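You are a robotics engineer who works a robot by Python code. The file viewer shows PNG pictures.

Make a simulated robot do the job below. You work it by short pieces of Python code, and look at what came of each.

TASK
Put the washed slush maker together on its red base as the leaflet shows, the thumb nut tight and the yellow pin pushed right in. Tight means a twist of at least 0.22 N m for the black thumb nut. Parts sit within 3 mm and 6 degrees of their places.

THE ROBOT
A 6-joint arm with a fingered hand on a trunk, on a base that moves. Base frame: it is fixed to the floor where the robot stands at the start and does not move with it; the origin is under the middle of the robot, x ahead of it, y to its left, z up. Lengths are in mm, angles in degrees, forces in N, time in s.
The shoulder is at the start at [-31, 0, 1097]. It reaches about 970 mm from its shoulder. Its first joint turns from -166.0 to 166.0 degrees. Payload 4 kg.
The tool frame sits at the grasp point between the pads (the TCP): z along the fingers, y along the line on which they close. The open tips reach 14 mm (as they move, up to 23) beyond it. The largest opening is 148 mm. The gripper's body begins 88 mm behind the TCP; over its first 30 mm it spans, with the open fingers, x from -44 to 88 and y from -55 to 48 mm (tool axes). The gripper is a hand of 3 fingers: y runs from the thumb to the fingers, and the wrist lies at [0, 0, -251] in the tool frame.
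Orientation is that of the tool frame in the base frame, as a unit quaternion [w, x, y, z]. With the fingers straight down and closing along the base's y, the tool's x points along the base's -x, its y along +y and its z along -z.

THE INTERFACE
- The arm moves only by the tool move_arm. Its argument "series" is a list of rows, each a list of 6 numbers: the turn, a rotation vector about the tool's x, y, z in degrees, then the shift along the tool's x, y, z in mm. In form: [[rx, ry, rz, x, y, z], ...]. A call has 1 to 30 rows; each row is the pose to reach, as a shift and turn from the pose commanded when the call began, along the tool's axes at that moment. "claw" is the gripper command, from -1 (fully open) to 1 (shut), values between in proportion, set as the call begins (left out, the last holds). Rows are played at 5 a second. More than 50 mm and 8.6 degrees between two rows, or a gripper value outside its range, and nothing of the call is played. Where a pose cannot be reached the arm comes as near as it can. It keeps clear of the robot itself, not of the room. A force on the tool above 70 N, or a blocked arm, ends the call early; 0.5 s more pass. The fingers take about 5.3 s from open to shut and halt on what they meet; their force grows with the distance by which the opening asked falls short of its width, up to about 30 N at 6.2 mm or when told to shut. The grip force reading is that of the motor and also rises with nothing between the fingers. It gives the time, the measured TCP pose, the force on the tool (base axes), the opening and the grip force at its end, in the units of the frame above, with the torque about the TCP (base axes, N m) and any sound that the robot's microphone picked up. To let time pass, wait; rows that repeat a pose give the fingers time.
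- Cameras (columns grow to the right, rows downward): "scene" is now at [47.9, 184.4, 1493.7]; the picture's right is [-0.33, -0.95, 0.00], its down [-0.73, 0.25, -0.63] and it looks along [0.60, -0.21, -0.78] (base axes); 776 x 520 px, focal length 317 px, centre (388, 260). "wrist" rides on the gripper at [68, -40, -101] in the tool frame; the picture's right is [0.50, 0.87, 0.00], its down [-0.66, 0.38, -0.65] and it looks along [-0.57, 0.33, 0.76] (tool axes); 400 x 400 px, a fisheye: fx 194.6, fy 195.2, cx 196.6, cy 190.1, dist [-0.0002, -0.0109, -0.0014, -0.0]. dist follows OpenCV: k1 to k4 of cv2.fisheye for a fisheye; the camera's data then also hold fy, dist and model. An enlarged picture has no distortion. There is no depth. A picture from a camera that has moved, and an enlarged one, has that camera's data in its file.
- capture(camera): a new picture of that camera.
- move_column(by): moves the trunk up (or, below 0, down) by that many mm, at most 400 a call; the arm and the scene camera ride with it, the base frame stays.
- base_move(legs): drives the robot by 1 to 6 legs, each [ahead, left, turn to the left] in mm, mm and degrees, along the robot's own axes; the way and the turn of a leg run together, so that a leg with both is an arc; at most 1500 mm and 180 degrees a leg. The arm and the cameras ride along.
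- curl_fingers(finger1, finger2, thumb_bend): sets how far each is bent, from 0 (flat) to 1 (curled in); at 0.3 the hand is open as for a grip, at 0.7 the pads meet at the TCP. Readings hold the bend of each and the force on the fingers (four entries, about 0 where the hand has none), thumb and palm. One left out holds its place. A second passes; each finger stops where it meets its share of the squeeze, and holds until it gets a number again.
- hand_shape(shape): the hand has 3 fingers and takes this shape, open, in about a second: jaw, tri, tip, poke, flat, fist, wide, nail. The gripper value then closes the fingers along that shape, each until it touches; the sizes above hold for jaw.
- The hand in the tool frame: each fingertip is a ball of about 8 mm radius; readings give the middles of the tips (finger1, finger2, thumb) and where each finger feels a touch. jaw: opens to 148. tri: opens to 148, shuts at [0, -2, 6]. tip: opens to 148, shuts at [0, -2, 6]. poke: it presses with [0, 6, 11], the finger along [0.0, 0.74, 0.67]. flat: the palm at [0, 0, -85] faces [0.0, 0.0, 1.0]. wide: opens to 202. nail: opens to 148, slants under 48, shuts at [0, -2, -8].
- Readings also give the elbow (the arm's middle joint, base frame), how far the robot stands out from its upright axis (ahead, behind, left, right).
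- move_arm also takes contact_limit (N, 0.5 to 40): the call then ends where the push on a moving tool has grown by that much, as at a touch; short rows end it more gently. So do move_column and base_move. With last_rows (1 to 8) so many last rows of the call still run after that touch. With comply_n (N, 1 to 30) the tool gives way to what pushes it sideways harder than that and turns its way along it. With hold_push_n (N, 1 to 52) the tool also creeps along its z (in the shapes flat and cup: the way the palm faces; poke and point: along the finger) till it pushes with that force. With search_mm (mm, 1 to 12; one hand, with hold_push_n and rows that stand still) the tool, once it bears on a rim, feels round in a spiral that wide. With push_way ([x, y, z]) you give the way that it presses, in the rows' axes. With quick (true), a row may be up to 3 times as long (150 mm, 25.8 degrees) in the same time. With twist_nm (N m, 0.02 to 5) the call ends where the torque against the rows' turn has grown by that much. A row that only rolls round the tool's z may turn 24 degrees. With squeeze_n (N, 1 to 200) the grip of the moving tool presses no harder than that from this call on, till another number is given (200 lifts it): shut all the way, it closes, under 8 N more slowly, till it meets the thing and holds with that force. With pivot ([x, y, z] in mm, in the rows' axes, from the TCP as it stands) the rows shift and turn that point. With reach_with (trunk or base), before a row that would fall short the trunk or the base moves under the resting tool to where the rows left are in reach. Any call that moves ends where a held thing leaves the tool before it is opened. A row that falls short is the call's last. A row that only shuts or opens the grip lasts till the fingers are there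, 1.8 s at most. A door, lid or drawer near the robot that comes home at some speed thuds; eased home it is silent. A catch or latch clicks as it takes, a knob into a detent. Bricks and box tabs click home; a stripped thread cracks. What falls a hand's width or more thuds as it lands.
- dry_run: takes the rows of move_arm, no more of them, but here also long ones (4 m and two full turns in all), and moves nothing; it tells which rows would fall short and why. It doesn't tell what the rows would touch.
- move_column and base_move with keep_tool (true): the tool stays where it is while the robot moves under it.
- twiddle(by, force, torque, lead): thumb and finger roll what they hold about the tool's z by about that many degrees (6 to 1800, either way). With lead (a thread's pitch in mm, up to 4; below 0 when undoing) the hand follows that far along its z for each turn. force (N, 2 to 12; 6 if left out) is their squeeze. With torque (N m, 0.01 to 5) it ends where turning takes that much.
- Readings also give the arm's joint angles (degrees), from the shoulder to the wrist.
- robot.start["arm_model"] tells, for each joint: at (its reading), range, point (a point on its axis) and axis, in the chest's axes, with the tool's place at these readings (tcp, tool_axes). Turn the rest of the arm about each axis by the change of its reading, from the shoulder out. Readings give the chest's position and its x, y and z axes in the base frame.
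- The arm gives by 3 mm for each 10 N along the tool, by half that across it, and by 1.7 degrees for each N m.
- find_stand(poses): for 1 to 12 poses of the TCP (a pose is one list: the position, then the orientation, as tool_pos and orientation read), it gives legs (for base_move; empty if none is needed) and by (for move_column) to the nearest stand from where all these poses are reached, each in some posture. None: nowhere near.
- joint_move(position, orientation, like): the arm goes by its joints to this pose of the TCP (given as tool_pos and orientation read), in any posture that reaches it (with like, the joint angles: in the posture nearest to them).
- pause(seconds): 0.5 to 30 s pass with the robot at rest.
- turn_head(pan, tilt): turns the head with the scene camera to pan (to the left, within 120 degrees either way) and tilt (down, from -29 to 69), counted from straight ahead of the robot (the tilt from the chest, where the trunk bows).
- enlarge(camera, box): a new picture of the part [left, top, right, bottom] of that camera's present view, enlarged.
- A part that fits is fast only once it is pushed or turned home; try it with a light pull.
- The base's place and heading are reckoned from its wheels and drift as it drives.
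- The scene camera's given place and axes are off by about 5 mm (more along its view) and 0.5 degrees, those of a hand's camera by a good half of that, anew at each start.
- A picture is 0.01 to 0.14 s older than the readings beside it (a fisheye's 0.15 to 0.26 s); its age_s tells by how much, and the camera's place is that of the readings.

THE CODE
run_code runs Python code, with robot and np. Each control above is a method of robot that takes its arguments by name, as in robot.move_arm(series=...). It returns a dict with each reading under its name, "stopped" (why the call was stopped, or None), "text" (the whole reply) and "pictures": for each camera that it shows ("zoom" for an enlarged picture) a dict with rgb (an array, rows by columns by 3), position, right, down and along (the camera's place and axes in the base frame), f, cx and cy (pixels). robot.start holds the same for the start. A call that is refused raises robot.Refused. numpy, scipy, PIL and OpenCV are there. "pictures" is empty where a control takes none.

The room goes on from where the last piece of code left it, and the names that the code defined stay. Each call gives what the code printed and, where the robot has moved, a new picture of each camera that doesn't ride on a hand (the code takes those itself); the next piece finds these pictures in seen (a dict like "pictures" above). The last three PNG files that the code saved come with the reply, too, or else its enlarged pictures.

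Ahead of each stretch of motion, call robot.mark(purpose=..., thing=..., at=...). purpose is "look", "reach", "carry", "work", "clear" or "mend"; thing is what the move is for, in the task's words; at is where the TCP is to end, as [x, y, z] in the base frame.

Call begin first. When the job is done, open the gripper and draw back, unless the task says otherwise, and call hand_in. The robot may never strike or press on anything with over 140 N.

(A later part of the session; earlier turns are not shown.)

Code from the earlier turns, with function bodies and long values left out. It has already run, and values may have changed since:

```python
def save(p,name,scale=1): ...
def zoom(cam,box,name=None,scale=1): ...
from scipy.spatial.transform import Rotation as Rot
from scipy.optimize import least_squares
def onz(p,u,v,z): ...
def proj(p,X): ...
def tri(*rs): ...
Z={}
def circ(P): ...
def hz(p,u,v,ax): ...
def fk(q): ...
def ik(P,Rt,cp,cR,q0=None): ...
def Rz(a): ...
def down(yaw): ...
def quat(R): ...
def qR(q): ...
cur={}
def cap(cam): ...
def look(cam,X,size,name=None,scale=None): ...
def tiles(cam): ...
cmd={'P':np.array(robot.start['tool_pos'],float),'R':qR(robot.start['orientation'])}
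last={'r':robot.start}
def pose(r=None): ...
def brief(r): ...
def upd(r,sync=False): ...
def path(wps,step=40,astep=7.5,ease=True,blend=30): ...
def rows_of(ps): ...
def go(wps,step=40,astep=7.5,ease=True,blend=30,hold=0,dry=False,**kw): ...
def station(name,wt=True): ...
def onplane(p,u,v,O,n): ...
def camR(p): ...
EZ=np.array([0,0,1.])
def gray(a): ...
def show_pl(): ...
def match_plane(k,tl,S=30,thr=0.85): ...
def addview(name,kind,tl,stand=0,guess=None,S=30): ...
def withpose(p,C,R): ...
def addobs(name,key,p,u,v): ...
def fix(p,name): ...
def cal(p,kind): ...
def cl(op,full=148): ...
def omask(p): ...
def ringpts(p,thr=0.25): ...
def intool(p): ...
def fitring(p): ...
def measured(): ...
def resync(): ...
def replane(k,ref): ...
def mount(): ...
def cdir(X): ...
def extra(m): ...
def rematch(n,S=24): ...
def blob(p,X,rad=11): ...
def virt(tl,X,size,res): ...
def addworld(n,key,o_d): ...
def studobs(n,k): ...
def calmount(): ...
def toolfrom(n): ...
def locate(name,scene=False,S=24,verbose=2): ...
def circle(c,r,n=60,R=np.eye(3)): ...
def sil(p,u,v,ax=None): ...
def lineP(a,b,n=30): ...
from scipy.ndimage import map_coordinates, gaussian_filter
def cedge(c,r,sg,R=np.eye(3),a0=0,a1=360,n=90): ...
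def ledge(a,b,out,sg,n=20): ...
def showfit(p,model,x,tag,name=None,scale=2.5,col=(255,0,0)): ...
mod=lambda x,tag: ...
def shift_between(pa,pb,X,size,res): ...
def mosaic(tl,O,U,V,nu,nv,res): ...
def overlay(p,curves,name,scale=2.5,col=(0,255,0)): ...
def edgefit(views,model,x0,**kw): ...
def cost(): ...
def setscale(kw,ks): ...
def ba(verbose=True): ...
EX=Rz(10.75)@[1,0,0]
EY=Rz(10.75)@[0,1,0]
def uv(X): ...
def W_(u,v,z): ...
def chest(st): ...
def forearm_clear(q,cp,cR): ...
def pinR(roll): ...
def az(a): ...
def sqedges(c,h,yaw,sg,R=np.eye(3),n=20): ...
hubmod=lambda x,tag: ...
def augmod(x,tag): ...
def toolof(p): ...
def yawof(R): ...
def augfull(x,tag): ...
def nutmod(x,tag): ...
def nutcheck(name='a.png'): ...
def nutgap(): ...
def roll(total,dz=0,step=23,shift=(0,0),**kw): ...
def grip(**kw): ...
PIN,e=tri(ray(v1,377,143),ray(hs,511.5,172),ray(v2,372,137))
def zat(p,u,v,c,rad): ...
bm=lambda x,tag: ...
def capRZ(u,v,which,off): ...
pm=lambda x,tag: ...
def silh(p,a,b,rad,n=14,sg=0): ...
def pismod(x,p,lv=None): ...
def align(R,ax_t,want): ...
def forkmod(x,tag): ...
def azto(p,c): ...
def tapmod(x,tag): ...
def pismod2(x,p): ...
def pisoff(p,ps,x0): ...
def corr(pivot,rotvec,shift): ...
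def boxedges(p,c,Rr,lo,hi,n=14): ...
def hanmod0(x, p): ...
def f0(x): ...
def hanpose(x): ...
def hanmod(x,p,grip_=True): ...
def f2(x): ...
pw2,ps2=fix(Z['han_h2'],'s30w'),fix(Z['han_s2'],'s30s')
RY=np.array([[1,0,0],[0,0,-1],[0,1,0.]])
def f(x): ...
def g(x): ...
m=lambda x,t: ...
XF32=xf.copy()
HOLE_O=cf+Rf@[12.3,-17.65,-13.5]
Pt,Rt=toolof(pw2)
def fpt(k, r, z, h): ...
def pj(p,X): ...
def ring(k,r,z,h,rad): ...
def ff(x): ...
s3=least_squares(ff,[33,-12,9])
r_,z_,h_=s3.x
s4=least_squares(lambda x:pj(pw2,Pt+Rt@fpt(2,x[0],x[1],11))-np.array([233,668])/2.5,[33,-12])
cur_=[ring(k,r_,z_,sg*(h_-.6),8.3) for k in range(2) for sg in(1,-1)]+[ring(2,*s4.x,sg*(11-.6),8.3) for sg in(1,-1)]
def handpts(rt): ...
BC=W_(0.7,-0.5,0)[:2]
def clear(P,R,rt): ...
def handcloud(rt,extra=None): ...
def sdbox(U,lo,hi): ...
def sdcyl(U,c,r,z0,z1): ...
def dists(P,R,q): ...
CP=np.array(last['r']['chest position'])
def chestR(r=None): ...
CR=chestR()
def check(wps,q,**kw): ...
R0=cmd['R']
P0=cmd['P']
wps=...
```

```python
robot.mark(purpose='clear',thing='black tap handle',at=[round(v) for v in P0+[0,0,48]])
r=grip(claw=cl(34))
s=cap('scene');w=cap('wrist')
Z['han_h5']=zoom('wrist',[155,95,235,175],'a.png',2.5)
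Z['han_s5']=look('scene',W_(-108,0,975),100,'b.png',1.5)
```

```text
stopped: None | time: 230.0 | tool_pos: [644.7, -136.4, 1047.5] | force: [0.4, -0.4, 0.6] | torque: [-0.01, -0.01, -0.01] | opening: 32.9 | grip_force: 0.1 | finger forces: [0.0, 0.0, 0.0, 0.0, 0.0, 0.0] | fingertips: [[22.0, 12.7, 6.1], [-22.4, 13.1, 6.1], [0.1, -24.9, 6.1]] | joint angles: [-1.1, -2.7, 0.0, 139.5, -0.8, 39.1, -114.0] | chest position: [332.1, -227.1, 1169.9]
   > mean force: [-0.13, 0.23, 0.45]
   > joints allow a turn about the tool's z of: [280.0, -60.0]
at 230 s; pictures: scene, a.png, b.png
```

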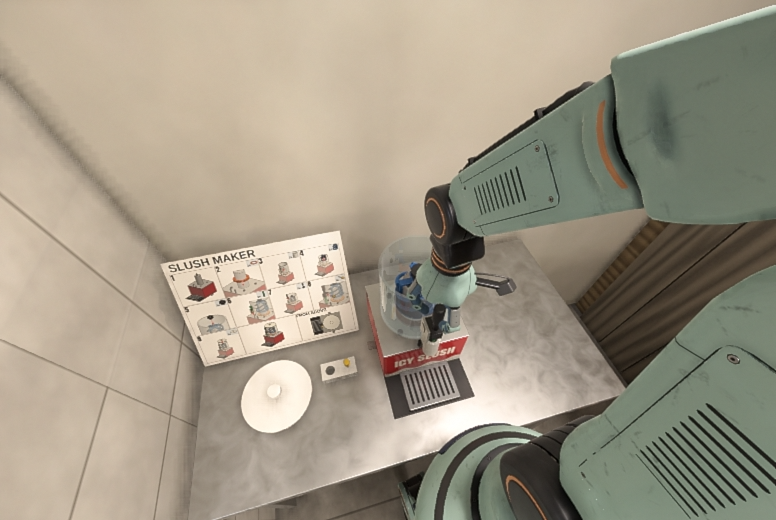

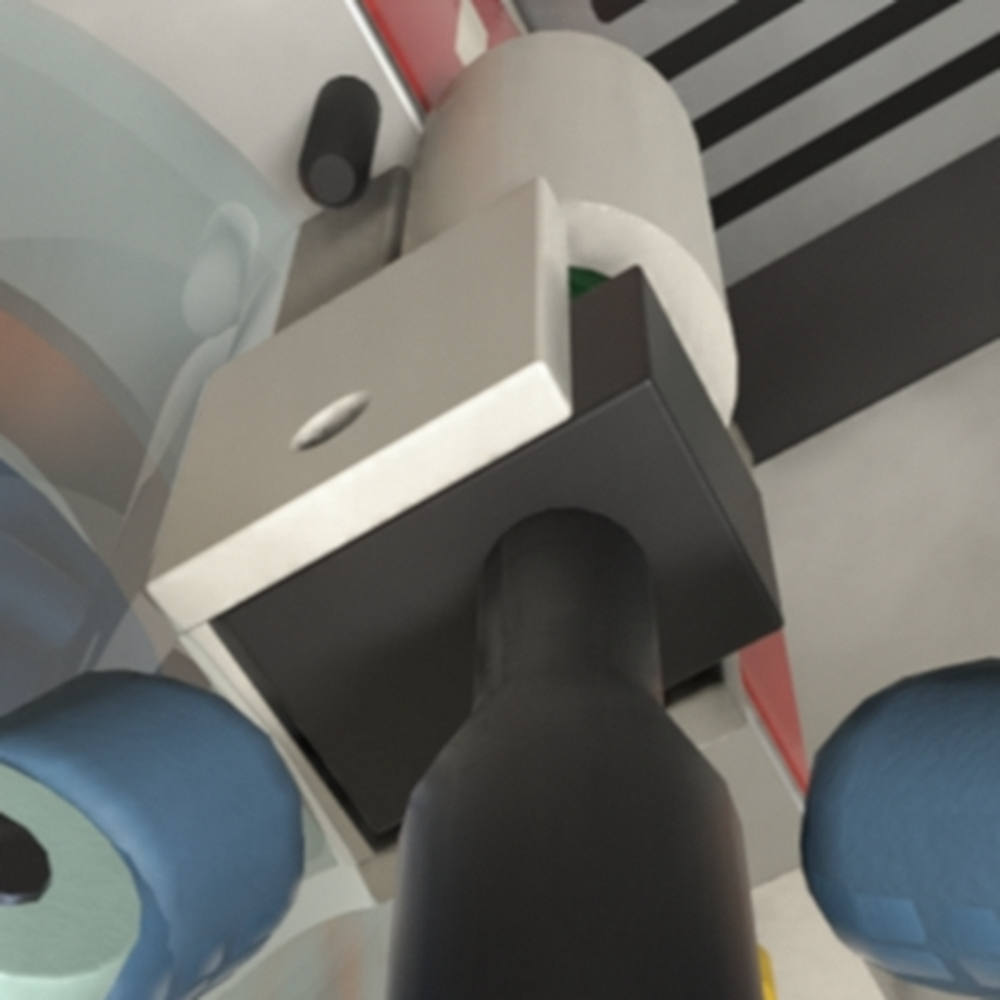

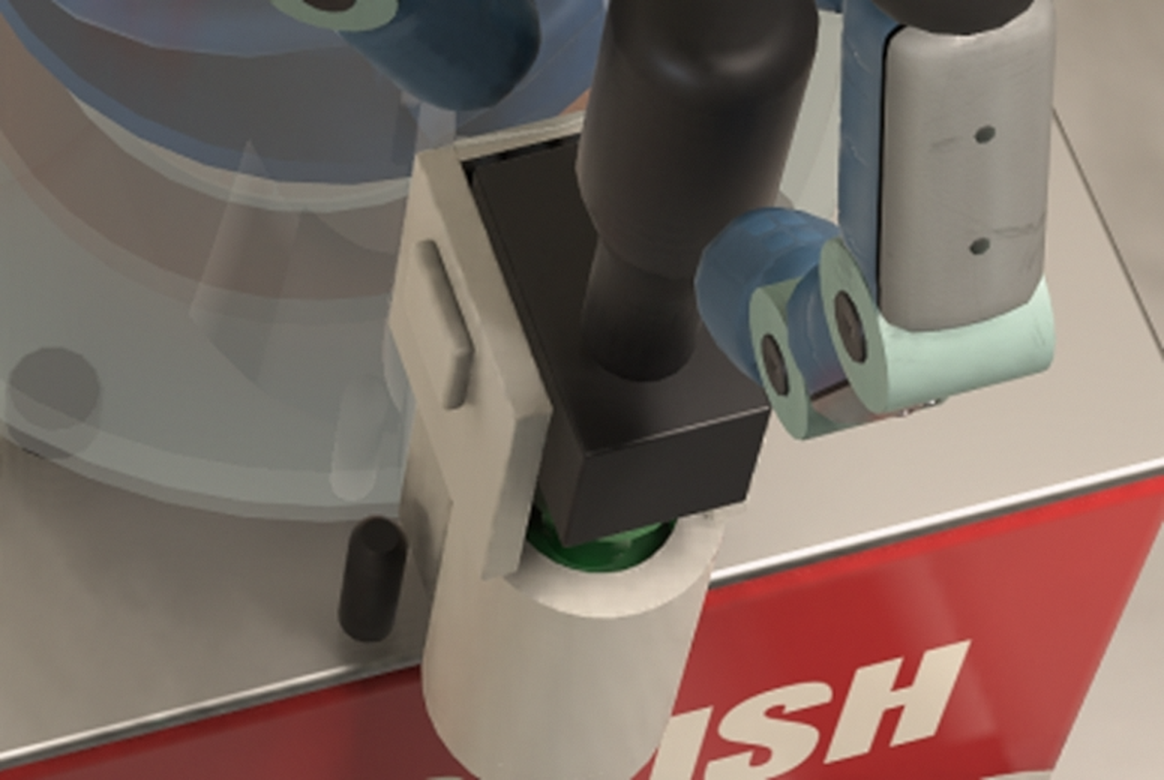

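```python
robot.mark(purpose='reach',thing='yellow pin',at=[round(v) for v in PIN])
r=go(wps,blend=15,hold=2)
Pv,Rv=locate('s33',scene=True,verbose=False)
s=cap('scene');w=cap('wrist')
Z['pin_w33']=look('wrist',PIN-[0,0,15],60,'a.png',2.5)
Z['pin_s33']=look('scene',PIN+[0,0,5],110,'b.png',1.5)
Z['tap_s33']=look('scene',W_(-108,0,1000),130,'c.png',1.5)
```

```text
stopped: None | time: 234.1 | tool_pos: [665.9, 62.3, 811.0] | force: [0.1, -0.2, -0.5] | torque: [0.0, 0.03, 0.01] | opening: 32.9 | grip_force: 0.1 | finger forces: [0.0, 0.1, 0.0, 0.0, 0.1, 0.1] | fingertips: [[21.6, 12.9, 6.5], [-22.4, 13.1, 6.1], [0.1, -24.9, 6.1]] | joint angles: [-27.0, 44.4, 0.0, 119.5, -9.4, 12.9, 11.4] | chest position: [332.0, -227.1, 1169.9]
   > mean force: [-0.18, -0.13, 0.1]
   > joints allow a turn about the tool's z of: [160.0, -180.0]
   err [-2.02 -0.81  0.71] [-0.3  -0.11  0.05]
s33w {'leaf': 33, 'front': 0, 'grill': 18}
s33s {'leaf': 79, 'front': 12, 'grill': 15}
[False, False, False, False]
[False, False, False, False]
tool by vision [667.04  61.67 810.42] -cmd [-0.89 -1.44  0.13] [-0.34  0.12  0.04]
at 234 s; pictures: scene, a.png, b.png, c.png
```

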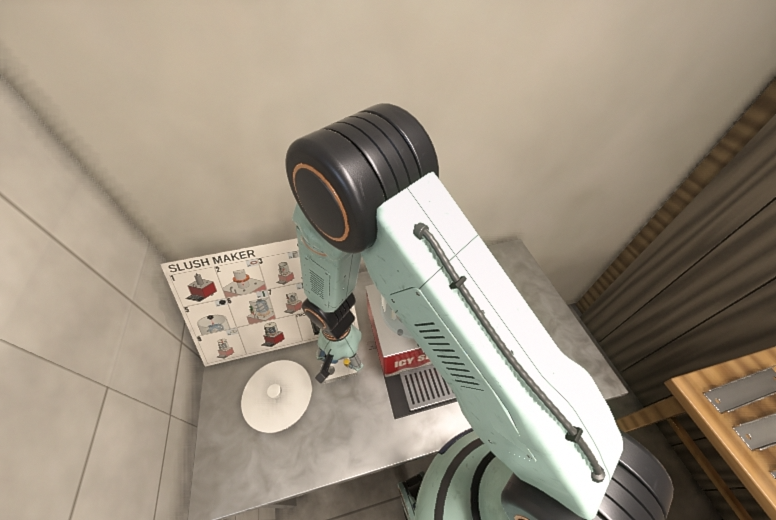

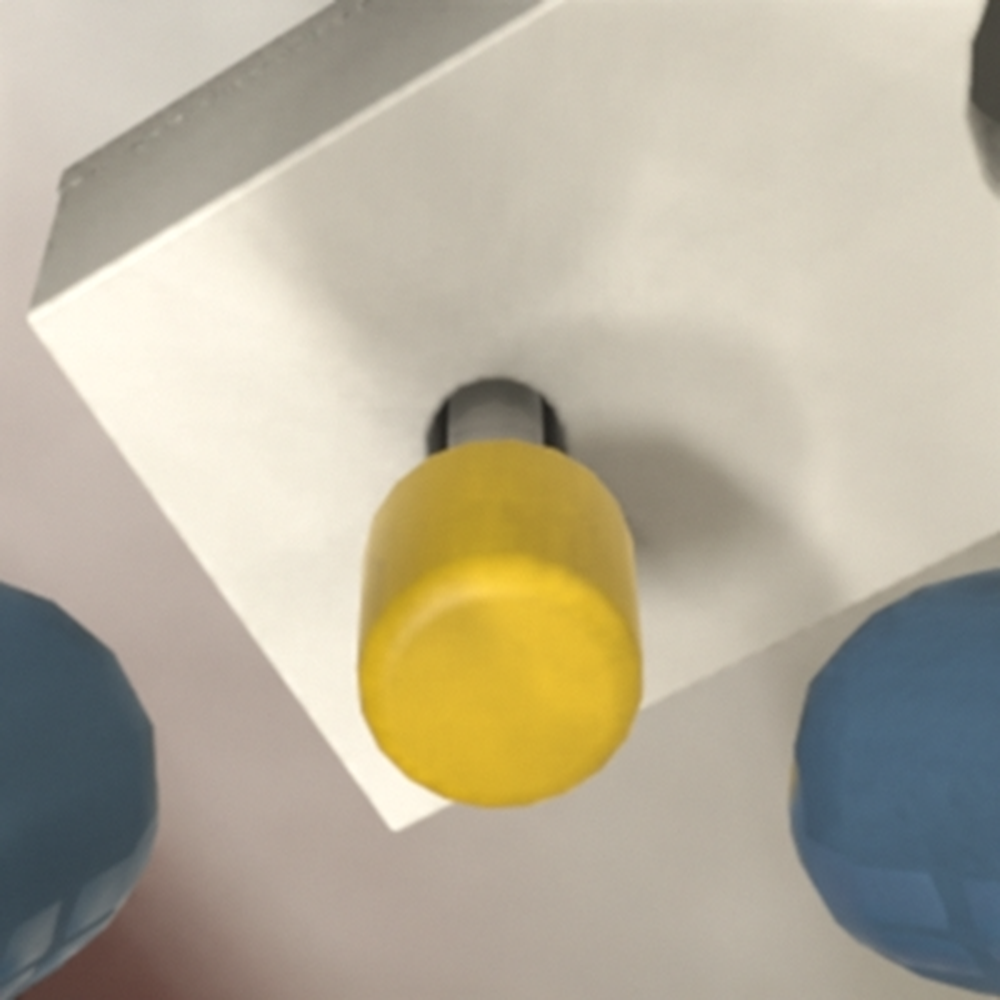

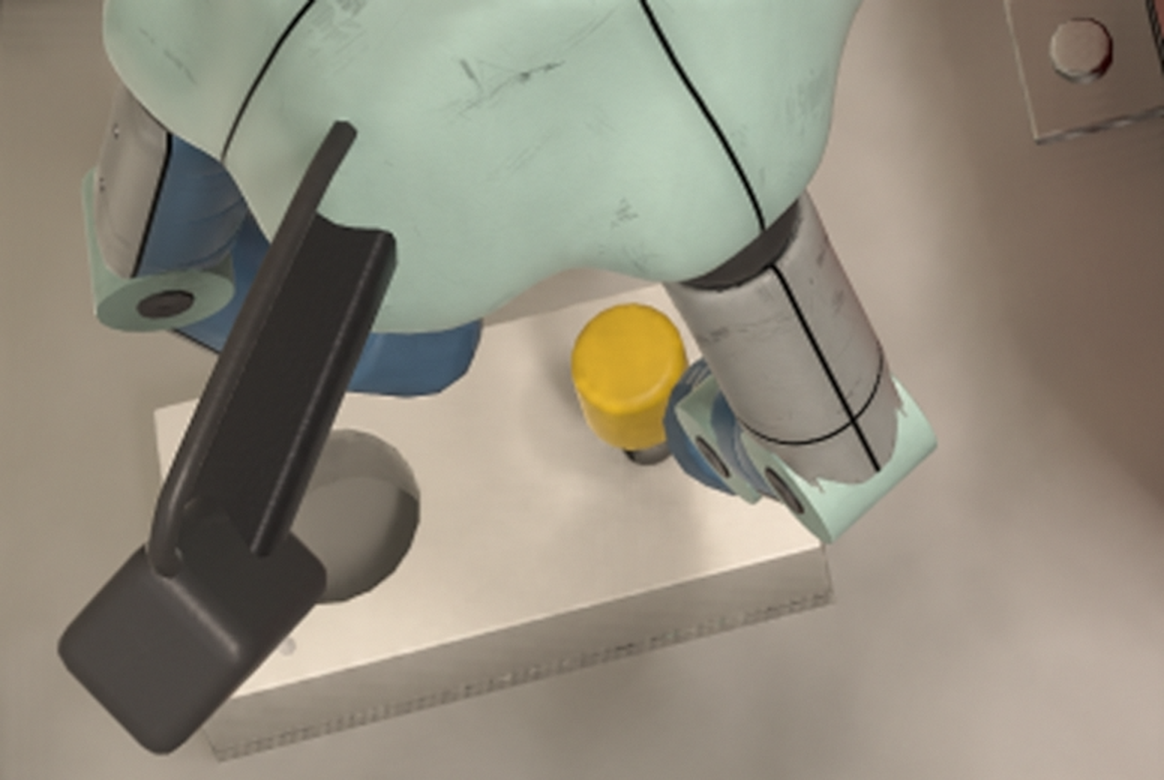

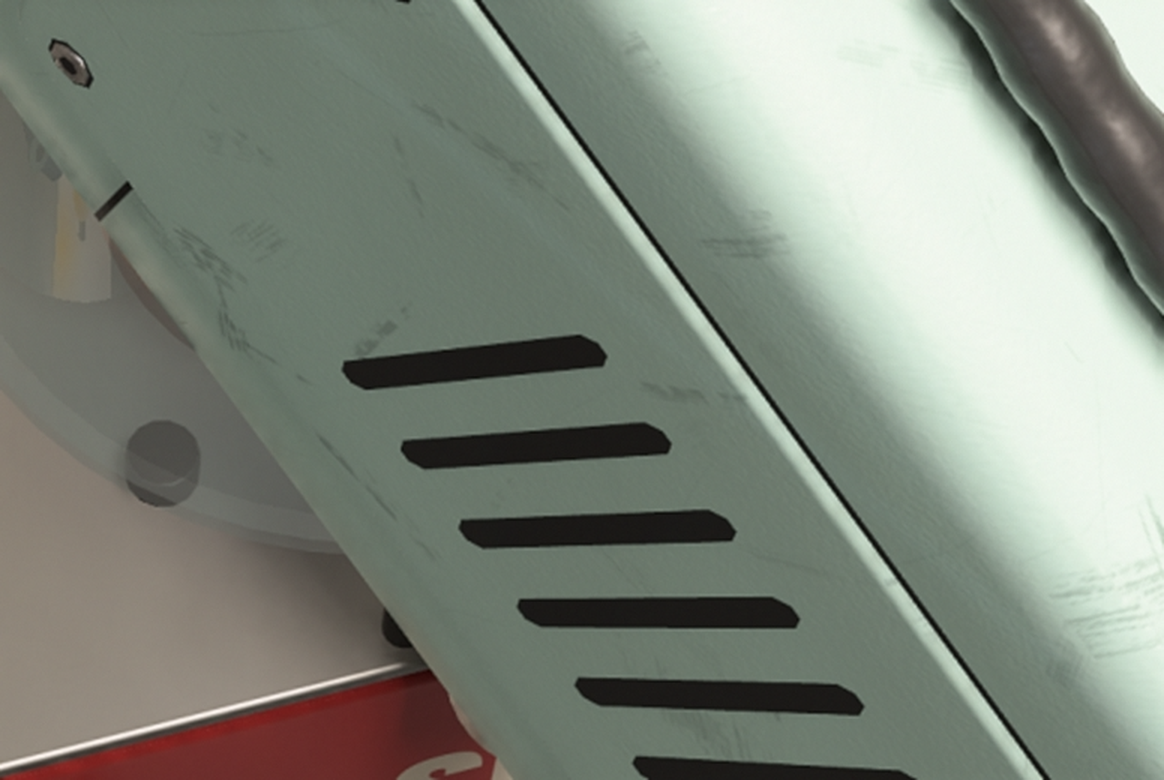

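```python
import cv2
def ymask(p):
    a=p['rgb'].astype(float);return ((a[...,0]+a[...,1])/2-a[...,2])/(a[...,0]+a[...,1]+20)*2
def ycontour(p,th=.42):
    m=cv2.resize(gaussian_filter(ymask(p),.7),None,fx=4,fy=4,interpolation=cv2.INTER_CUBIC)>th
    cs,_=cv2.findContours(m.astype(np.uint8),cv2.RETR_EXTERNAL,cv2.CHAIN_APPROX_NONE);c=max(cs,key=cv2.contourArea)[:,0]
    return (c[::6]+.5)/4-.5
def headcloud(top,ax,R,L,fl):
    a=np.cross(ax,[.3,.5,.81]);a/=np.linalg.norm(a);b=np.cross(ax,a);t=np.linspace(0,2*np.pi,72,endpoint=False);d=np.outer(np.cos(t),a)+np.outer(np.sin(t),b);o=[]
    for ph in np.linspace(0,np.pi/2,6):
        rr=R-fl+fl*np.sin(ph);zz=fl-fl*np.cos(ph);o+=[top+ax*zz+d*rr,top+ax*(L-zz)+d*rr]
    return np.vstack(o)
from scipy.spatial import ConvexHull
def hullres(p,cloud,c):
    H=ConvexHull(proj(p,cloud)).equations;return (c@H[:,:2].T+H[:,2]).max(1)
vs=[fix(Z['pin_w33'],'s33w'),fix(Z['pin_s32'],'s32s'),fix(Z['pin_w24'],'s24w')];cs=[ycontour(p) for p in vs]
k=cs[2];cs[2]=k[~((k[:,0]*2.5<585)&(k[:,1]*2.5<540))]
def f(x):
    ax=np.array([x[3],x[4],-1]);ax/=np.linalg.norm(ax);cl_=headcloud(x[:3],ax,*x[5:8]);return np.concatenate([hullres(p,cl_,c) for p,c in zip(vs,cs)])
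s_=least_squares(f,[*PIN,0,0,8,17,1.5],loss='cauchy',f_scale=.7,x_scale=[1,1,1,.05,.05,1,1,1]);np.set_printoptions(precision=3);print(s_.x,np.median(abs(s_.fun)));np.set_printoptions(precision=2)
xp=s_.x;PAX=np.array([xp[3],xp[4],-1]);PAX/=np.linalg.norm(PAX)
print('in tool',Rv.T@(xp[:3]-Pv),Rv.T@PAX)
ms=lambda x,p:silh(p,xp[:3]+PAX*28+[x[1],x[2],0],xp[:3]+PAX*34+[x[1],x[2],0],x[0],sg=-1)
overlay(vs[0],[headcloud(xp[:3],PAX,*xp[5:8])[-144:]]+[e[0] for e in ms([3,0,0],vs[0])],'a.png',2.5,(255,0,0))
save(cur['wrist'],'b.png',2)
```

```text
[668.265  62.902 776.129  -0.006  -0.011   7.753  17.252   1.749] 0.6929343115171491
in tool [ 0.26  1.92 34.28] [-0.   -0.01  1.  ]
at 234 s; pictures: a.png, b.png
```

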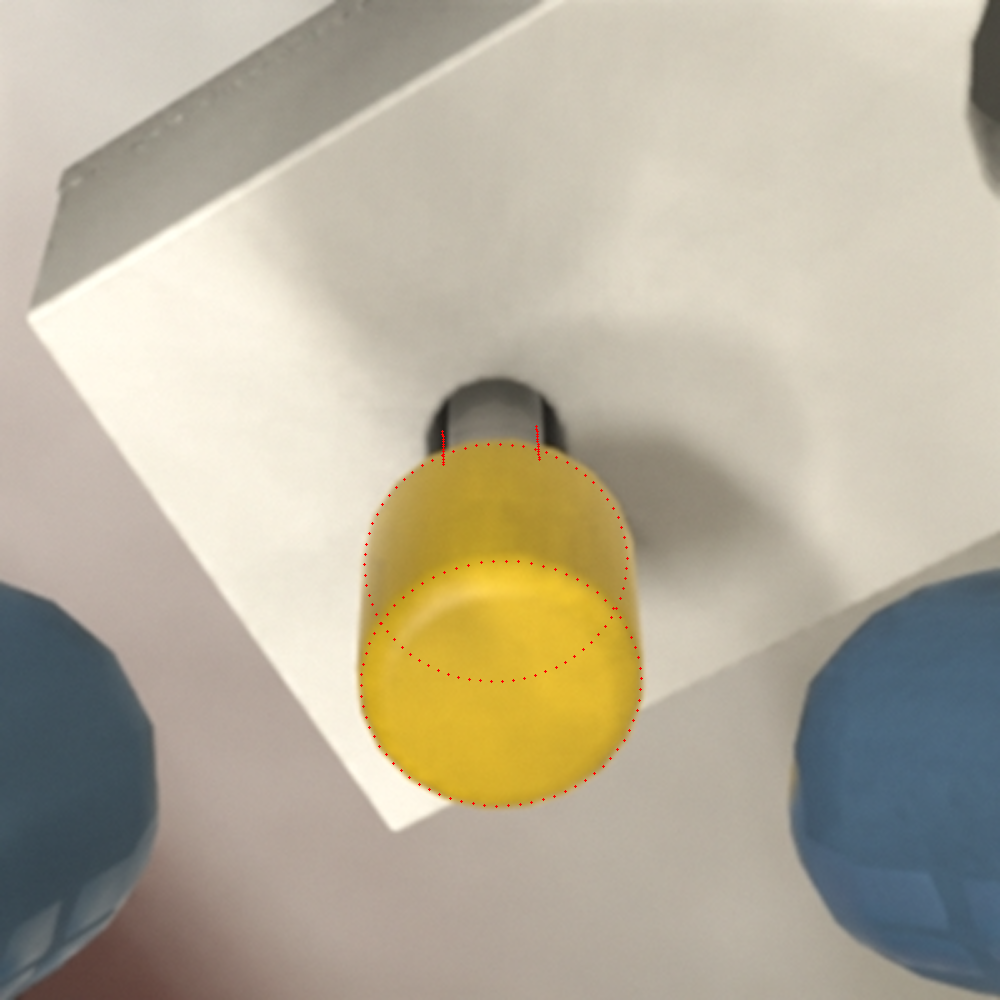

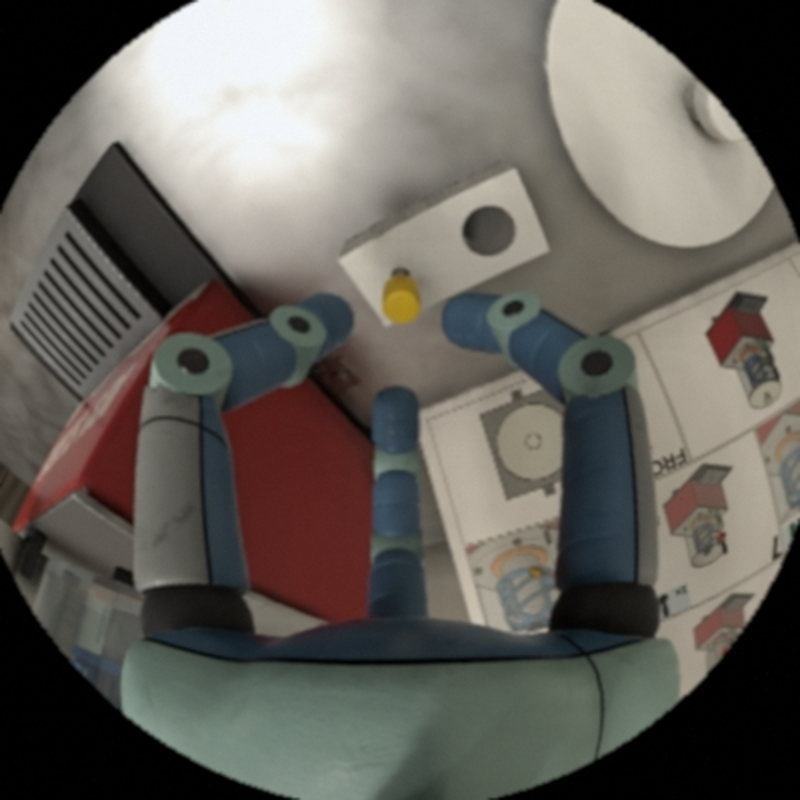

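```python
PIN=np.array([668.3,62.8,775.8])
P1,R1=corr(Pv,[0.2,-0.05,0],PIN-Pv)
r=go([(P1+[0,0,15],R1),(P1,R1)],step=14,blend=6)
r=grip(claw=1,squeeze_n=8)
w=cap('wrist');PB=[160,125,240,205];Z['pin_h0']=zoom('wrist',PB,'a.png',2.5)
```

```text
stopped: None | time: 235.6 | tool_pos: [669.3, 64.3, 776.4] | force: [0.0, 0.1, -0.4] | torque: [0.0, 0.0, -0.03] | opening: 32.9 | grip_force: 0.1 | finger forces: [0.0, 0.1, 0.1, 0.0, 0.1, 0.1] | fingertips: [[21.6, 12.9, 6.5], [-22.4, 13.1, 6.1], [0.1, -24.9, 6.1]] | joint angles: [-26.7, 49.7, 0.0, 117.2, -10.4, 9.5, 12.2] | chest position: [332.0, -227.1, 1169.9]
   > joints allow a turn about the tool's z of: [160.0, -180.0]
   err [0.11 0.06 0.72] [-0.04 -0.15  0.2 ]
stopped: None | time: 237.0 | tool_pos: [669.4, 64.3, 776.4] | force: [-0.1, 0.6, -1.0] | torque: [0.0, -0.01, -0.01] | opening: 11.9 | grip_force: 8.2 | finger forces: [7.1, 7.0, 0.0, 0.0, 7.3, 0.0] | fingertips: [[10.1, 6.9, 6.8], [-10.8, 6.7, 5.8], [-0.5, -13.7, 6.1]] | joint angles: [-26.7, 49.7, 0.0, 117.2, -10.5, 9.4, 12.2] | chest position: [332.1, -227.1, 1169.9]
   > mean force: [-0.09, -0.34, -0.04]
   > touch: [[7.0, 3.3, 6.9], [-6.4, 2.6, 5.8], [0.9, -7.8, 5.9]]
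   > joints allow a turn about the tool's z of: [160.0, -180.0]
at 237 s; pictures: scene, a.png
```

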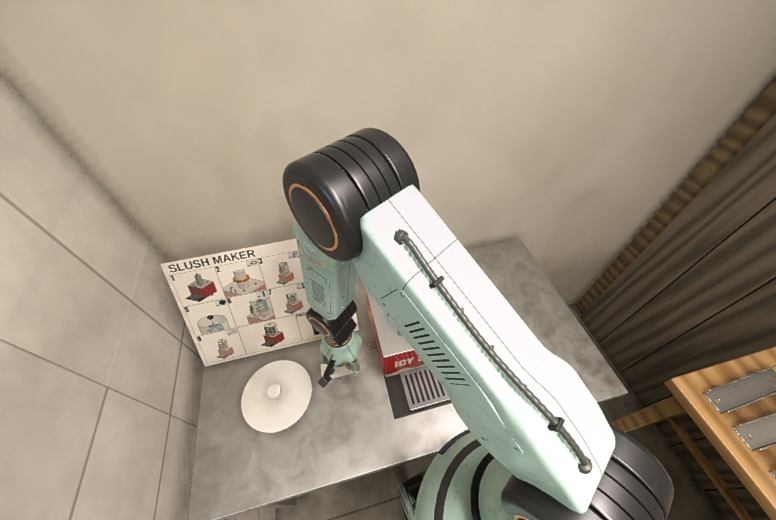

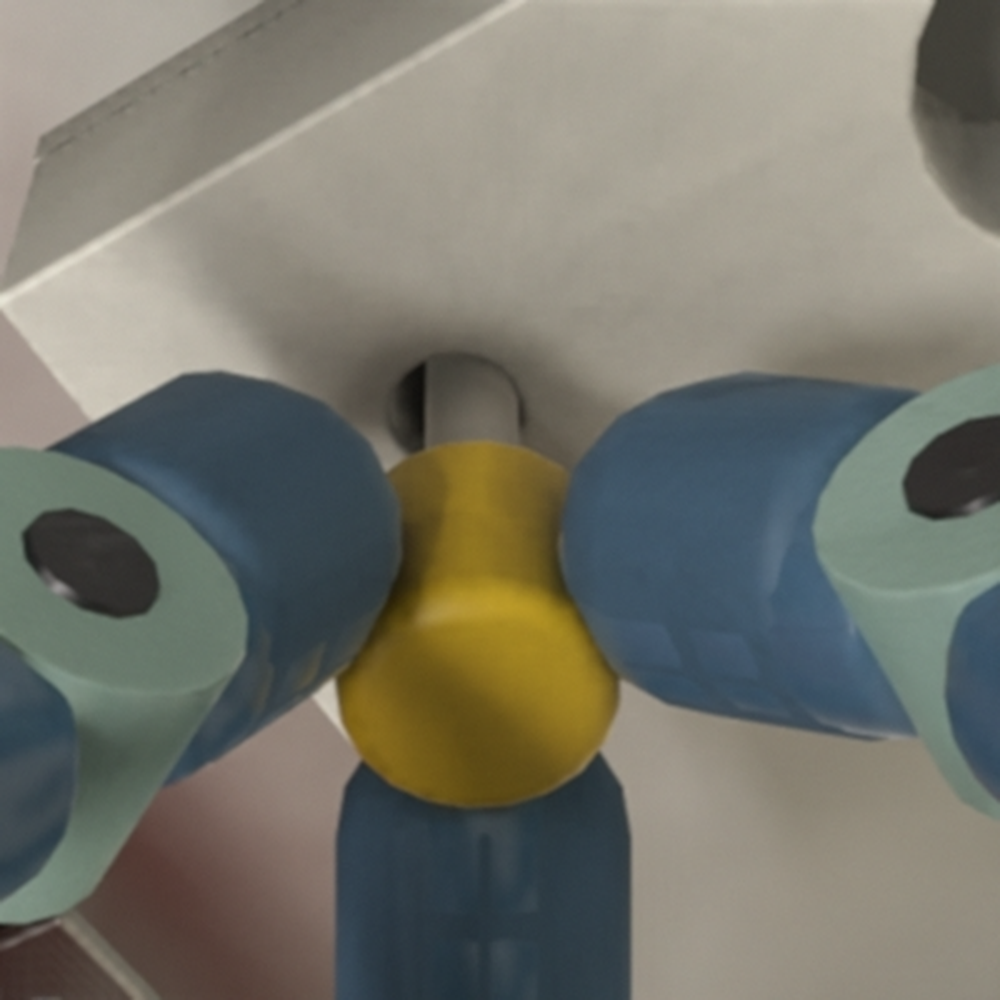

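```python
FY=az(XF32[3]+90);FX=az(XF32[3])
RP=Rz(XF32[3]-10.75)@pinR(127)
PP=HOLE_O-FY*(53+14)
q0=np.array(last['r']['joint angles']);qe,e=ik(PP,RP,CP,CR,[43,59,0,115,52,94,36]);print(qe,e)
R0=cmd['R'];P0=cmd['P']
# orientation along the joint-space line, from a high pose to the end
Ph=W_(-85,150,1040);qh,e=ik(Ph,down(-75),CP,CR,q0);print(qh,e)
def Rq(s): return CR@fk(qh+(qe-qh)*s)[1]
for s in np.linspace(0,1,6):
    p_,R_,pts=fk(qh+(qe-qh)*s);print(s,uv(CP+CR@p_),Rq(s)[:,2]@np.c_[EX,EY,EZ])
pinc=np.array([[0,0,z] for z in range(0,56,5)],float)
wps=[(P0+[0,0,50],R0),(W_(-62,185,930),down(-62)),(Ph,Rq(0)),(W_(-85,70,1135),Rq(.22)),(W_(-90,-40,1135),Rq(.55)),(W_(-100,-110,1070),Rq(.85)),(W_(-101,-108,1000),RP),(PP,RP)]
check(wps,handcloud(13,pinc),blend=25)
go(wps,dry=True,blend=25)
for i,p_ in enumerate(fk(qe)[2]): print(i,uv(CP+CR@p_))
```

```text
[ 48.3   59.62   0.   109.65  46.51  97.74  40.75] 9.116697434303949e-14
[-25.2    7.76   0.   127.72  -2.61  40.91  27.5 ] 2.1817410705529775e-13
0.0 [ -85.02  150.   1040.03] [-0. -0. -1.]
0.2 [-101.12   81.31  997.76] [-0.33  0.03 -0.94]
0.4 [-122.06   38.33  975.33] [-0.56  0.25 -0.79]
0.6000000000000001 [-128.58    9.56  968.02] [-0.59  0.59 -0.55]
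0.8 [-116.34  -25.82  969.12] [-0.38  0.88 -0.28]
1.0 [-98.2  -85.52 971.65] [-0.01  1.    0.  ]
[-49. 192. 791.] {'bowl': 54, 'han': 131, 'tap': 120, 'mach': 36, 'tab': 16} [-27.  47.   0. 118.  -9.  11.  11.] 0.0
[-49. 192. 821.] {'bowl': 58, 'han': 131, 'tap': 120, 'mach': 43, 'tab': 45} [-27.  43.   0. 120.  -7.  14.   9.] 0.0
[-53. 190. 860.] {'bowl': 58, 'han': 132, 'tap': 118, 'mach': 59, 'tab': 85} [-27.  37.   0. 122.  -6.  18.  12.] 0.0
[-58. 187. 899.] {'bowl': 57, 'han': 128, 'tap': 115, 'mach': 69, 'tab': 124} [-27.  31.   0. 124.  -5.  22.  15.] 0.0
[-64. 182. 938.] {'bowl': 54, 'han': 122, 'tap': 111, 'mach': 82, 'tab': 162} [-27.  25.   0. 125.  -4.  27.  19.] 0.0
[-71. 171. 975.] {'bowl': 46, 'han': 109, 'tap': 115, 'mach': 87, 'tab': 199} [-27.  18.   0. 127.  -3.  31.  22.] 0.0
[ -79.  159. 1012.] {'bowl': 38, 'han': 98, 'tap': 113, 'mach': 106, 'tab': 236} [-26.  12.   0. 127.  -3.  37.  25.] 0.0
[ -84.  146. 1043.] {'bowl': 43, 'han': 98, 'tap': 113, 'mach': 128, 'tab': 268} [-24.   8.   0. 127.  -2.  43.  27.] 0.0
[ -85.  129. 1065.] {'bowl': 39, 'han': 88, 'tap': 112, 'mach': 145, 'tab': 290} [-21.   7.   0. 124.   1.  51.  28.] 0.0
[ -85.  111. 1086.] {'bowl': 42, 'han': 76, 'tap': 103, 'mach': 164, 'tab': 311} [-17.   6.   0. 121.   3.  59.  29.] 0.0
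[ -85.   94. 1106.] {'bowl': 52, 'han': 73, 'tap': 102, 'mach': 185, 'tab': 333} [-13.   7.   0. 117.   5.  67.  30.] 0.0
[ -85.   77. 1126.] {'bowl': 52, 'han': 69, 'tap': 107, 'mach': 206, 'tab': 354} [ -9.   7.   0. 114.   6.  74.  32.] 0.0
[ -85.   60. 1135.] {'bowl': 54, 'han': 58, 'tap': 110, 'mach': 217, 'tab': 364} [ -5.   8.   0. 112.   8.  79.  33.] 0.0
[ -86.   44. 1135.] {'bowl': 54, 'han': 47, 'tap': 107, 'mach': 219, 'tab': 366} [ -1.  10.   0. 110.  10.  82.  33.] 0.0
[ -87.   28. 1135.] {'bowl': 55, 'han': 39, 'tap': 106, 'mach': 221, 'tab': 369} [  4.  13.   0. 109.  12.  86.  34.] 0.0
[ -88.   12. 1135.] {'bowl': 56, 'han': 34, 'tap': 107, 'mach': 224, 'tab': 371} [  8.  15.   0. 108.  14.  89.  35.] 0.0
[ -88.   -4. 1135.] {'bowl': 59, 'han': 33, 'tap': 109, 'mach': 227, 'tab': 374} [ 12.  17.   0. 107.  16.  92.  37.] 0.0
[ -89.  -21. 1135.] {'bowl': 61, 'han': 35, 'tap': 112, 'mach': 230, 'tab': 377} [ 17.  20.   0. 106.  17.  95.  38.] 0.0
[ -90.  -36. 1134.] {'bowl': 63, 'han': 38, 'tap': 115, 'mach': 232, 'tab': 379} [ 21.  22.   0. 105.  19.  98.  41.] 0.0
[ -91.  -49. 1126.] {'bowl': 53, 'han': 35, 'tap': 110, 'mach': 228, 'tab': 375} [ 25.  25.   0. 105.  21.  99.  41.] 0.0
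[ -93.  -61. 1116.] {'bowl': 42, 'han': 30, 'tap': 103, 'mach': 221, 'tab': 368} [ 29.  28.   0. 105.  24. 100.  42.] 0.0
[ -95.  -72. 1105.] {'bowl': 35, 'han': 28, 'tap': 97, 'mach': 208, 'tab': 356} [ 32.  31.   0. 105.  26. 101.  42.] 0.0
[ -96.  -84. 1094.] {'bowl': 32, 'han': 30, 'tap': 92, 'mach': 194, 'tab': 341} [ 36.  35.   0. 105.  28. 102.  43.] 0.0
[ -98.  -96. 1083.] {'bowl': 36, 'han': 36, 'tap': 87, 'mach': 181, 'tab': 325} [ 40.  38.   0. 106.  31. 103.  44.] 0.0
[-100. -106. 1072.] {'bowl': 46, 'han': 43, 'tap': 83, 'mach': 168, 'tab': 309} [ 43.  41.   0. 106.  33. 104.  46.] 0.0
[-100. -109. 1052.] {'bowl': 42, 'han': 44, 'tap': 70, 'mach': 147, 'tab': 286} [ 46.  45.   0. 107.  36. 103.  46.] 0.0
[-101. -109. 1029.] {'bowl': 36, 'han': 42, 'tap': 53, 'mach': 122, 'tab': 259} [ 48.  50.   0. 108.  40. 102.  45.] 0.0
[-101. -106. 1005.] {'bowl': 30, 'han': 39, 'tap': 38, 'mach': 95, 'tab': 229} [ 50.  55.   0. 109.  44. 101.  43.] 0.0
[-99. -95. 984.] {'bowl': 23, 'han': 29, 'tap': 22, 'mach': 71, 'tab': 204} [ 49.  58.   0. 110.  46.  99.  42.] 0.0
[-98. -86. 972.] {'bowl': 19, 'han': 24, 'tap': 12, 'mach': 55, 'tab': 191} [ 48.  60.   0. 110.  47.  98.  41.] 0.0
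30 every row is in reach
fingertips at the last pose, as now bent (base frame): [[676.0, -210.0, 960.0], [659.0, -214.0, 974.0], [680.0, -210.0, 984.0]]
0 [-416.39  -29.68 1000.71]
1 [-404.67  -28.71 1167.79]
2 [-146.77 -264.07 1307.99]
3 [-111.99 -304.63 1203.94]
4 [ -96.62 -336.24  971.55]
5 [ -97.02 -266.21  971.62]
at 237 s; pictures: scene
```

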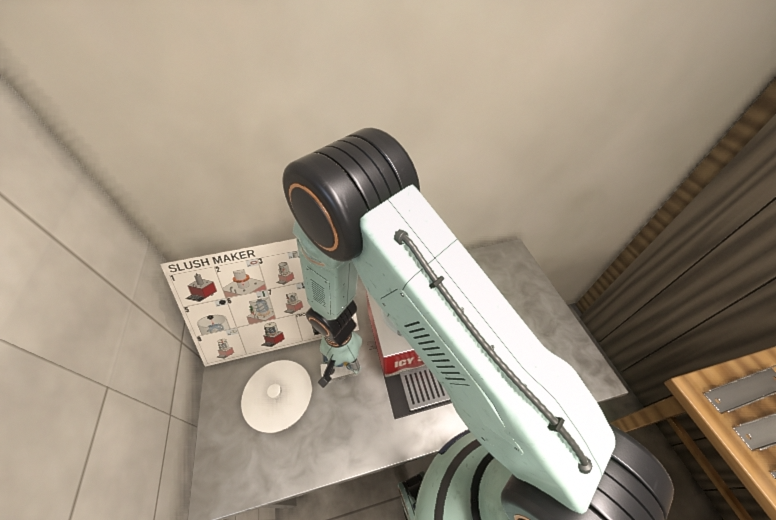

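```python
s=cal(cap('scene'),'scene')
for px,z in [((1035,475),720.5),((1255,785),720.5),((1150,605),0),((1330,762),720),((1330,762),450)]:
    print(px,z,uv(onz(s,px[0]/2,px[1]/2,z)))
for px in [(1150,605),(1552,290)]: print('on wall',uv(onplane(s,px[0]/2,px[1]/2,W_(270,0,0),EX)))
```

```text
(1035, 475) 720.5 [ 267.21 -481.11  720.5 ]
(1255, 785) 720.5 [-287.34 -485.45  720.5 ]
(1150, 605) 0 [  274.36 -1093.94     0.  ]
(1330, 762) 720 [-287.28 -599.89  720.  ]
(1330, 762) 450 [-261.15 -842.57  450.  ]
on wall [  270.   -1085.45    10.6 ]
on wall [  270.   -1408.3    938.56]
at 237 s; pictures: none, as the robot has not moved
```

```python
robot.mark(purpose='carry',thing='yellow pin',at=[round(v) for v in PP])
def play(ps,**kw):
    while ps:
        ch,ps=ps[:30],ps[30:]
        r=robot.move_arm(series=rows_of(ch),**kw)
        upd(r,sync=bool(r['stopped']))
        if r['stopped']: break
        cmd['P'],cmd['R']=ch[-1]
    brief(r);P,R=pose(r);print('   err',P-cmd['P'],np.degrees(Rot.from_matrix(R@cmd['R'].T).as_rotvec()));return r
off=-0.6*np.array(Z['pin_h0']['right'])
r=play([(P0+off+[0,0,z],R0) for z in (3,9,18,29,40)])
Z['pin_h1']=zoom('wrist',PB,'a.png',2.5)
if not r['stopped'] and r['opening']>9:
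    wps=[(W_(-62,185,930),down(-62)),(Ph,Rq(0)),(W_(-85,70,1135),Rq(.22)),(W_(-90,-40,1135),Rq(.55)),(W_(-100,-110,1070),Rq(.85)),(W_(-101,-108,1000),RP),(PP,RP)]
    r=go(wps,blend=25,hold=1)
Pv,Rv=locate('s34',scene=True,verbose=False)
s=cap('scene');w=cap('wrist');save(w,'c.png',2)
Z['pin_w34']=zoom('wrist',[155,110,245,200],'a.png',2.5)
Z['pin_s34']=look('scene',HOLE_O-FY*25,130,'b.png',1.5)
```

```text
stopped: None | time: 238.4 | tool_pos: [667.1, 62.7, 817.3] | force: [0.4, -0.6, -0.8] | torque: [0.0, 0.0, 0.06] | opening: 12.0 | grip_force: 7.5 | finger forces: [7.2, 7.1, 0.0, 0.0, 7.4, 0.0] | fingertips: [[10.1, 6.9, 6.8], [-10.8, 6.7, 5.8], [0.1, -13.5, 4.8]] | joint angles: [-26.8, 43.5, 0.0, 119.8, -7.6, 13.1, 9.4] | chest position: [332.1, -227.0, 1169.9]
   > touch: [[6.4, 2.3, 6.3], [-6.1, 3.3, 5.8], [-0.2, -8.7, 6.0]]
   > joints allow a turn about the tool's z of: [160.0, -180.0]
   err [-1.88 -0.97  1.62] [ 0.01 -0.05  0.1 ]
stopped: None | time: 244.5 | tool_pos: [673.0, -216.1, 972.5] | force: [-0.5, -0.4, 0.7] | torque: [0.0, -0.01, -0.01] | opening: 11.9 | grip_force: 7.5 | finger forces: [7.1, 7.2, 0.0, 0.0, 7.9, 0.0] | fingertips: [[10.5, 6.0, 5.8], [-10.8, 6.7, 5.8], [0.1, -13.5, 4.8]] | joint angles: [48.0, 59.3, 0.0, 109.8, 46.5, 97.6, 41.1] | chest position: [332.2, -227.0, 1169.9]
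   > touch: [[6.5, 3.1, 6.4], [-5.4, 3.0, 5.5], [-0.2, -8.5, 6.2]]
   > joints allow a turn about the tool's z of: [130.0, -210.0]
   err [0.42 1.61 0.87] [-0.15  0.11  0.23]
s34w {'leaf': 0, 'front': 0, 'grill': 0}
s34s {'leaf': 109, 'front': 23, 'grill': 18}
[False, False, False, False]
[False, False, False, False]
tool by vision [ 673.18 -215.74  972.51] -cmd [0.6  1.97 0.89] [-0.18  0.24  0.28]
at 245 s; pictures: scene, c.png, a.png, b.png
```

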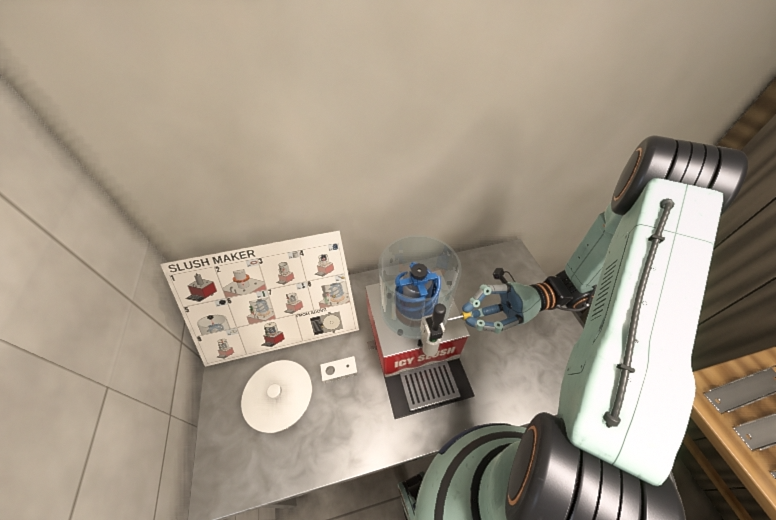

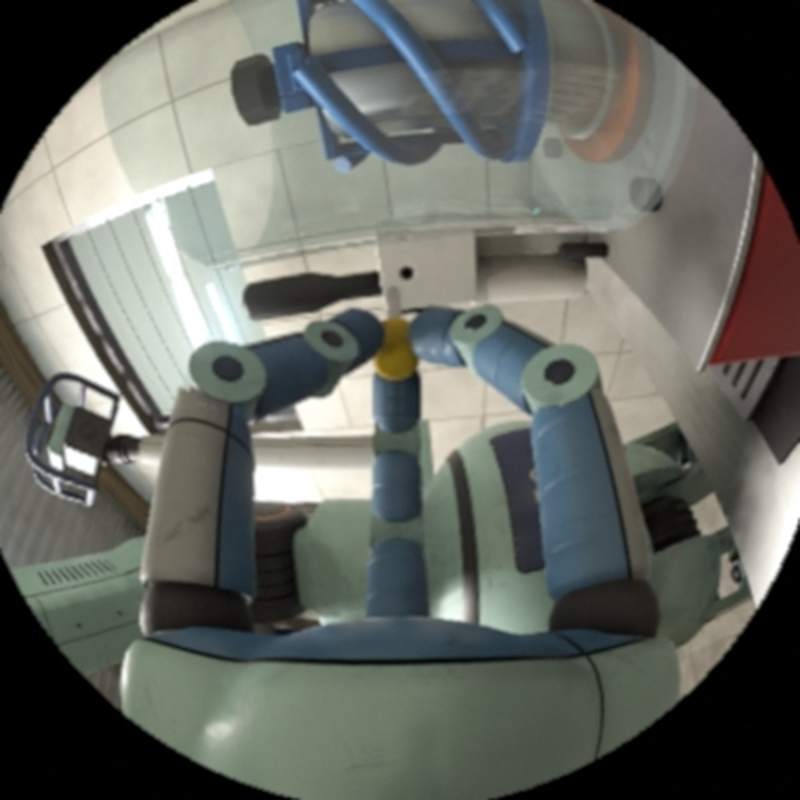

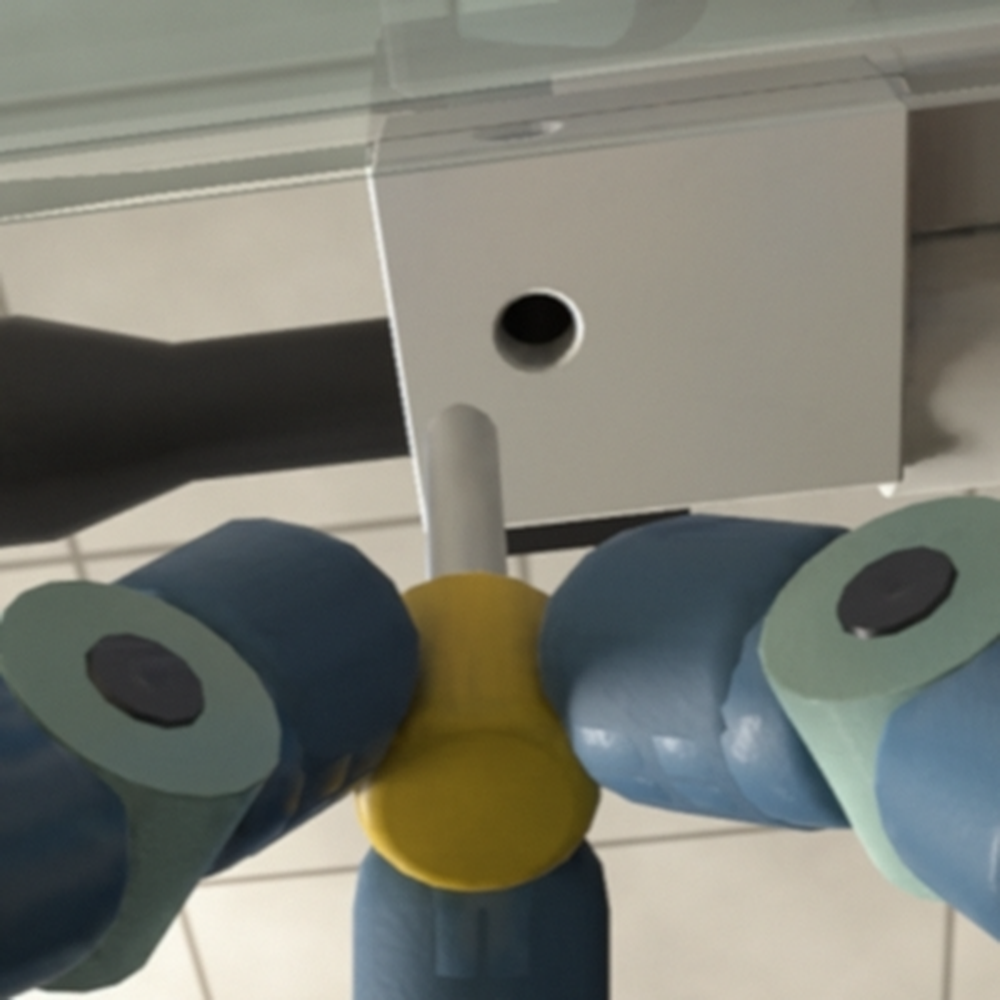

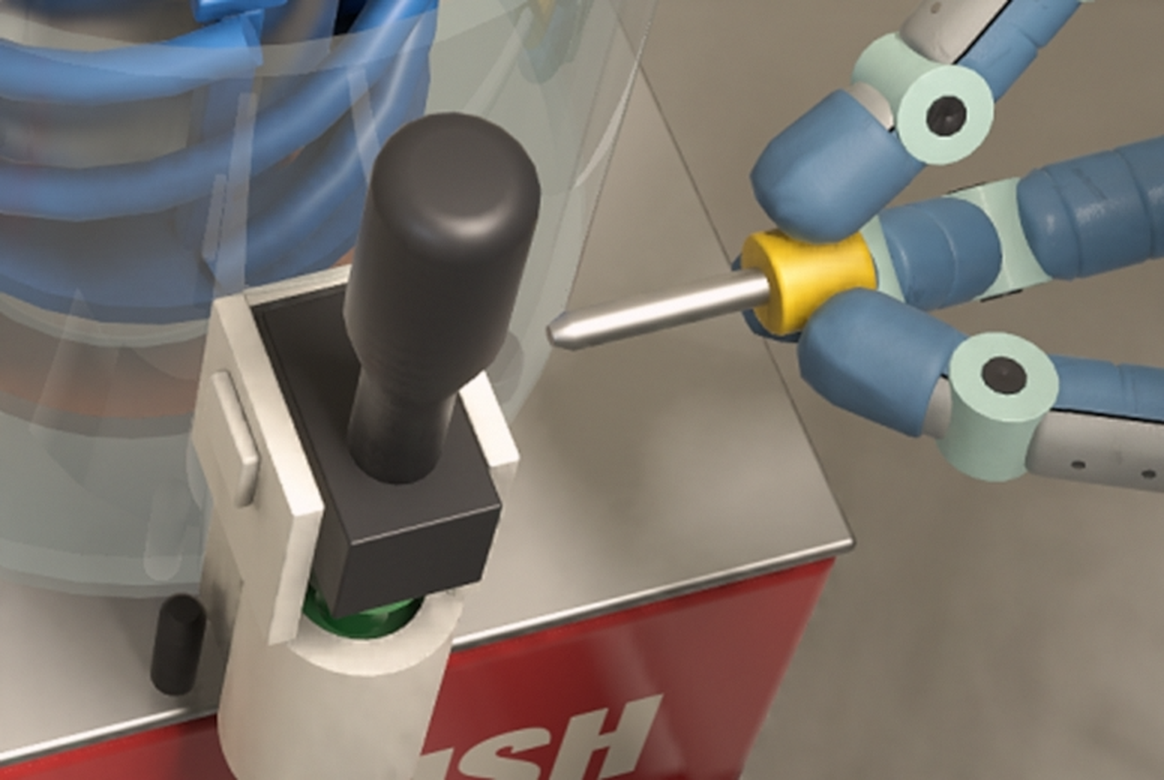

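```python
pw=fix(Z['pin_w34'],'s34w');ps=fix(Z['pin_s34'],'s34s')
cf=np.array(XF32[:3]);Rf=Rz(XF32[3])
chk=[lineP(cf+Rf@a,cf+Rf@b,30) for a,b in [(np.array([-7.9,-17.65,0]),np.array([28.7,-17.65,0])),(np.array([-7.9,-17.65,0]),np.array([-7.9,-17.65,-46])),(np.array([-7.9,-17.65,-46]),np.array([28.7,-17.65,-46]))]]+[cedge(HOLE_O,3.7,0,Rf@RY)[0],lineP(Pv,Pv+Rv[:,2]*67,68)]
overlay(pw,chk,'a.png',2.5,(255,0,0));overlay(ps,chk+[e[0] for e in forkmod(XF32,0)],'b.png',1.5,(255,0,0))
print(uv(pw['position']),uv(Pv))
```

```text
[ -16.49 -183.19  964.4 ] [-97.2  -83.71 972.51]
at 245 s; pictures: a.png, b.png
```

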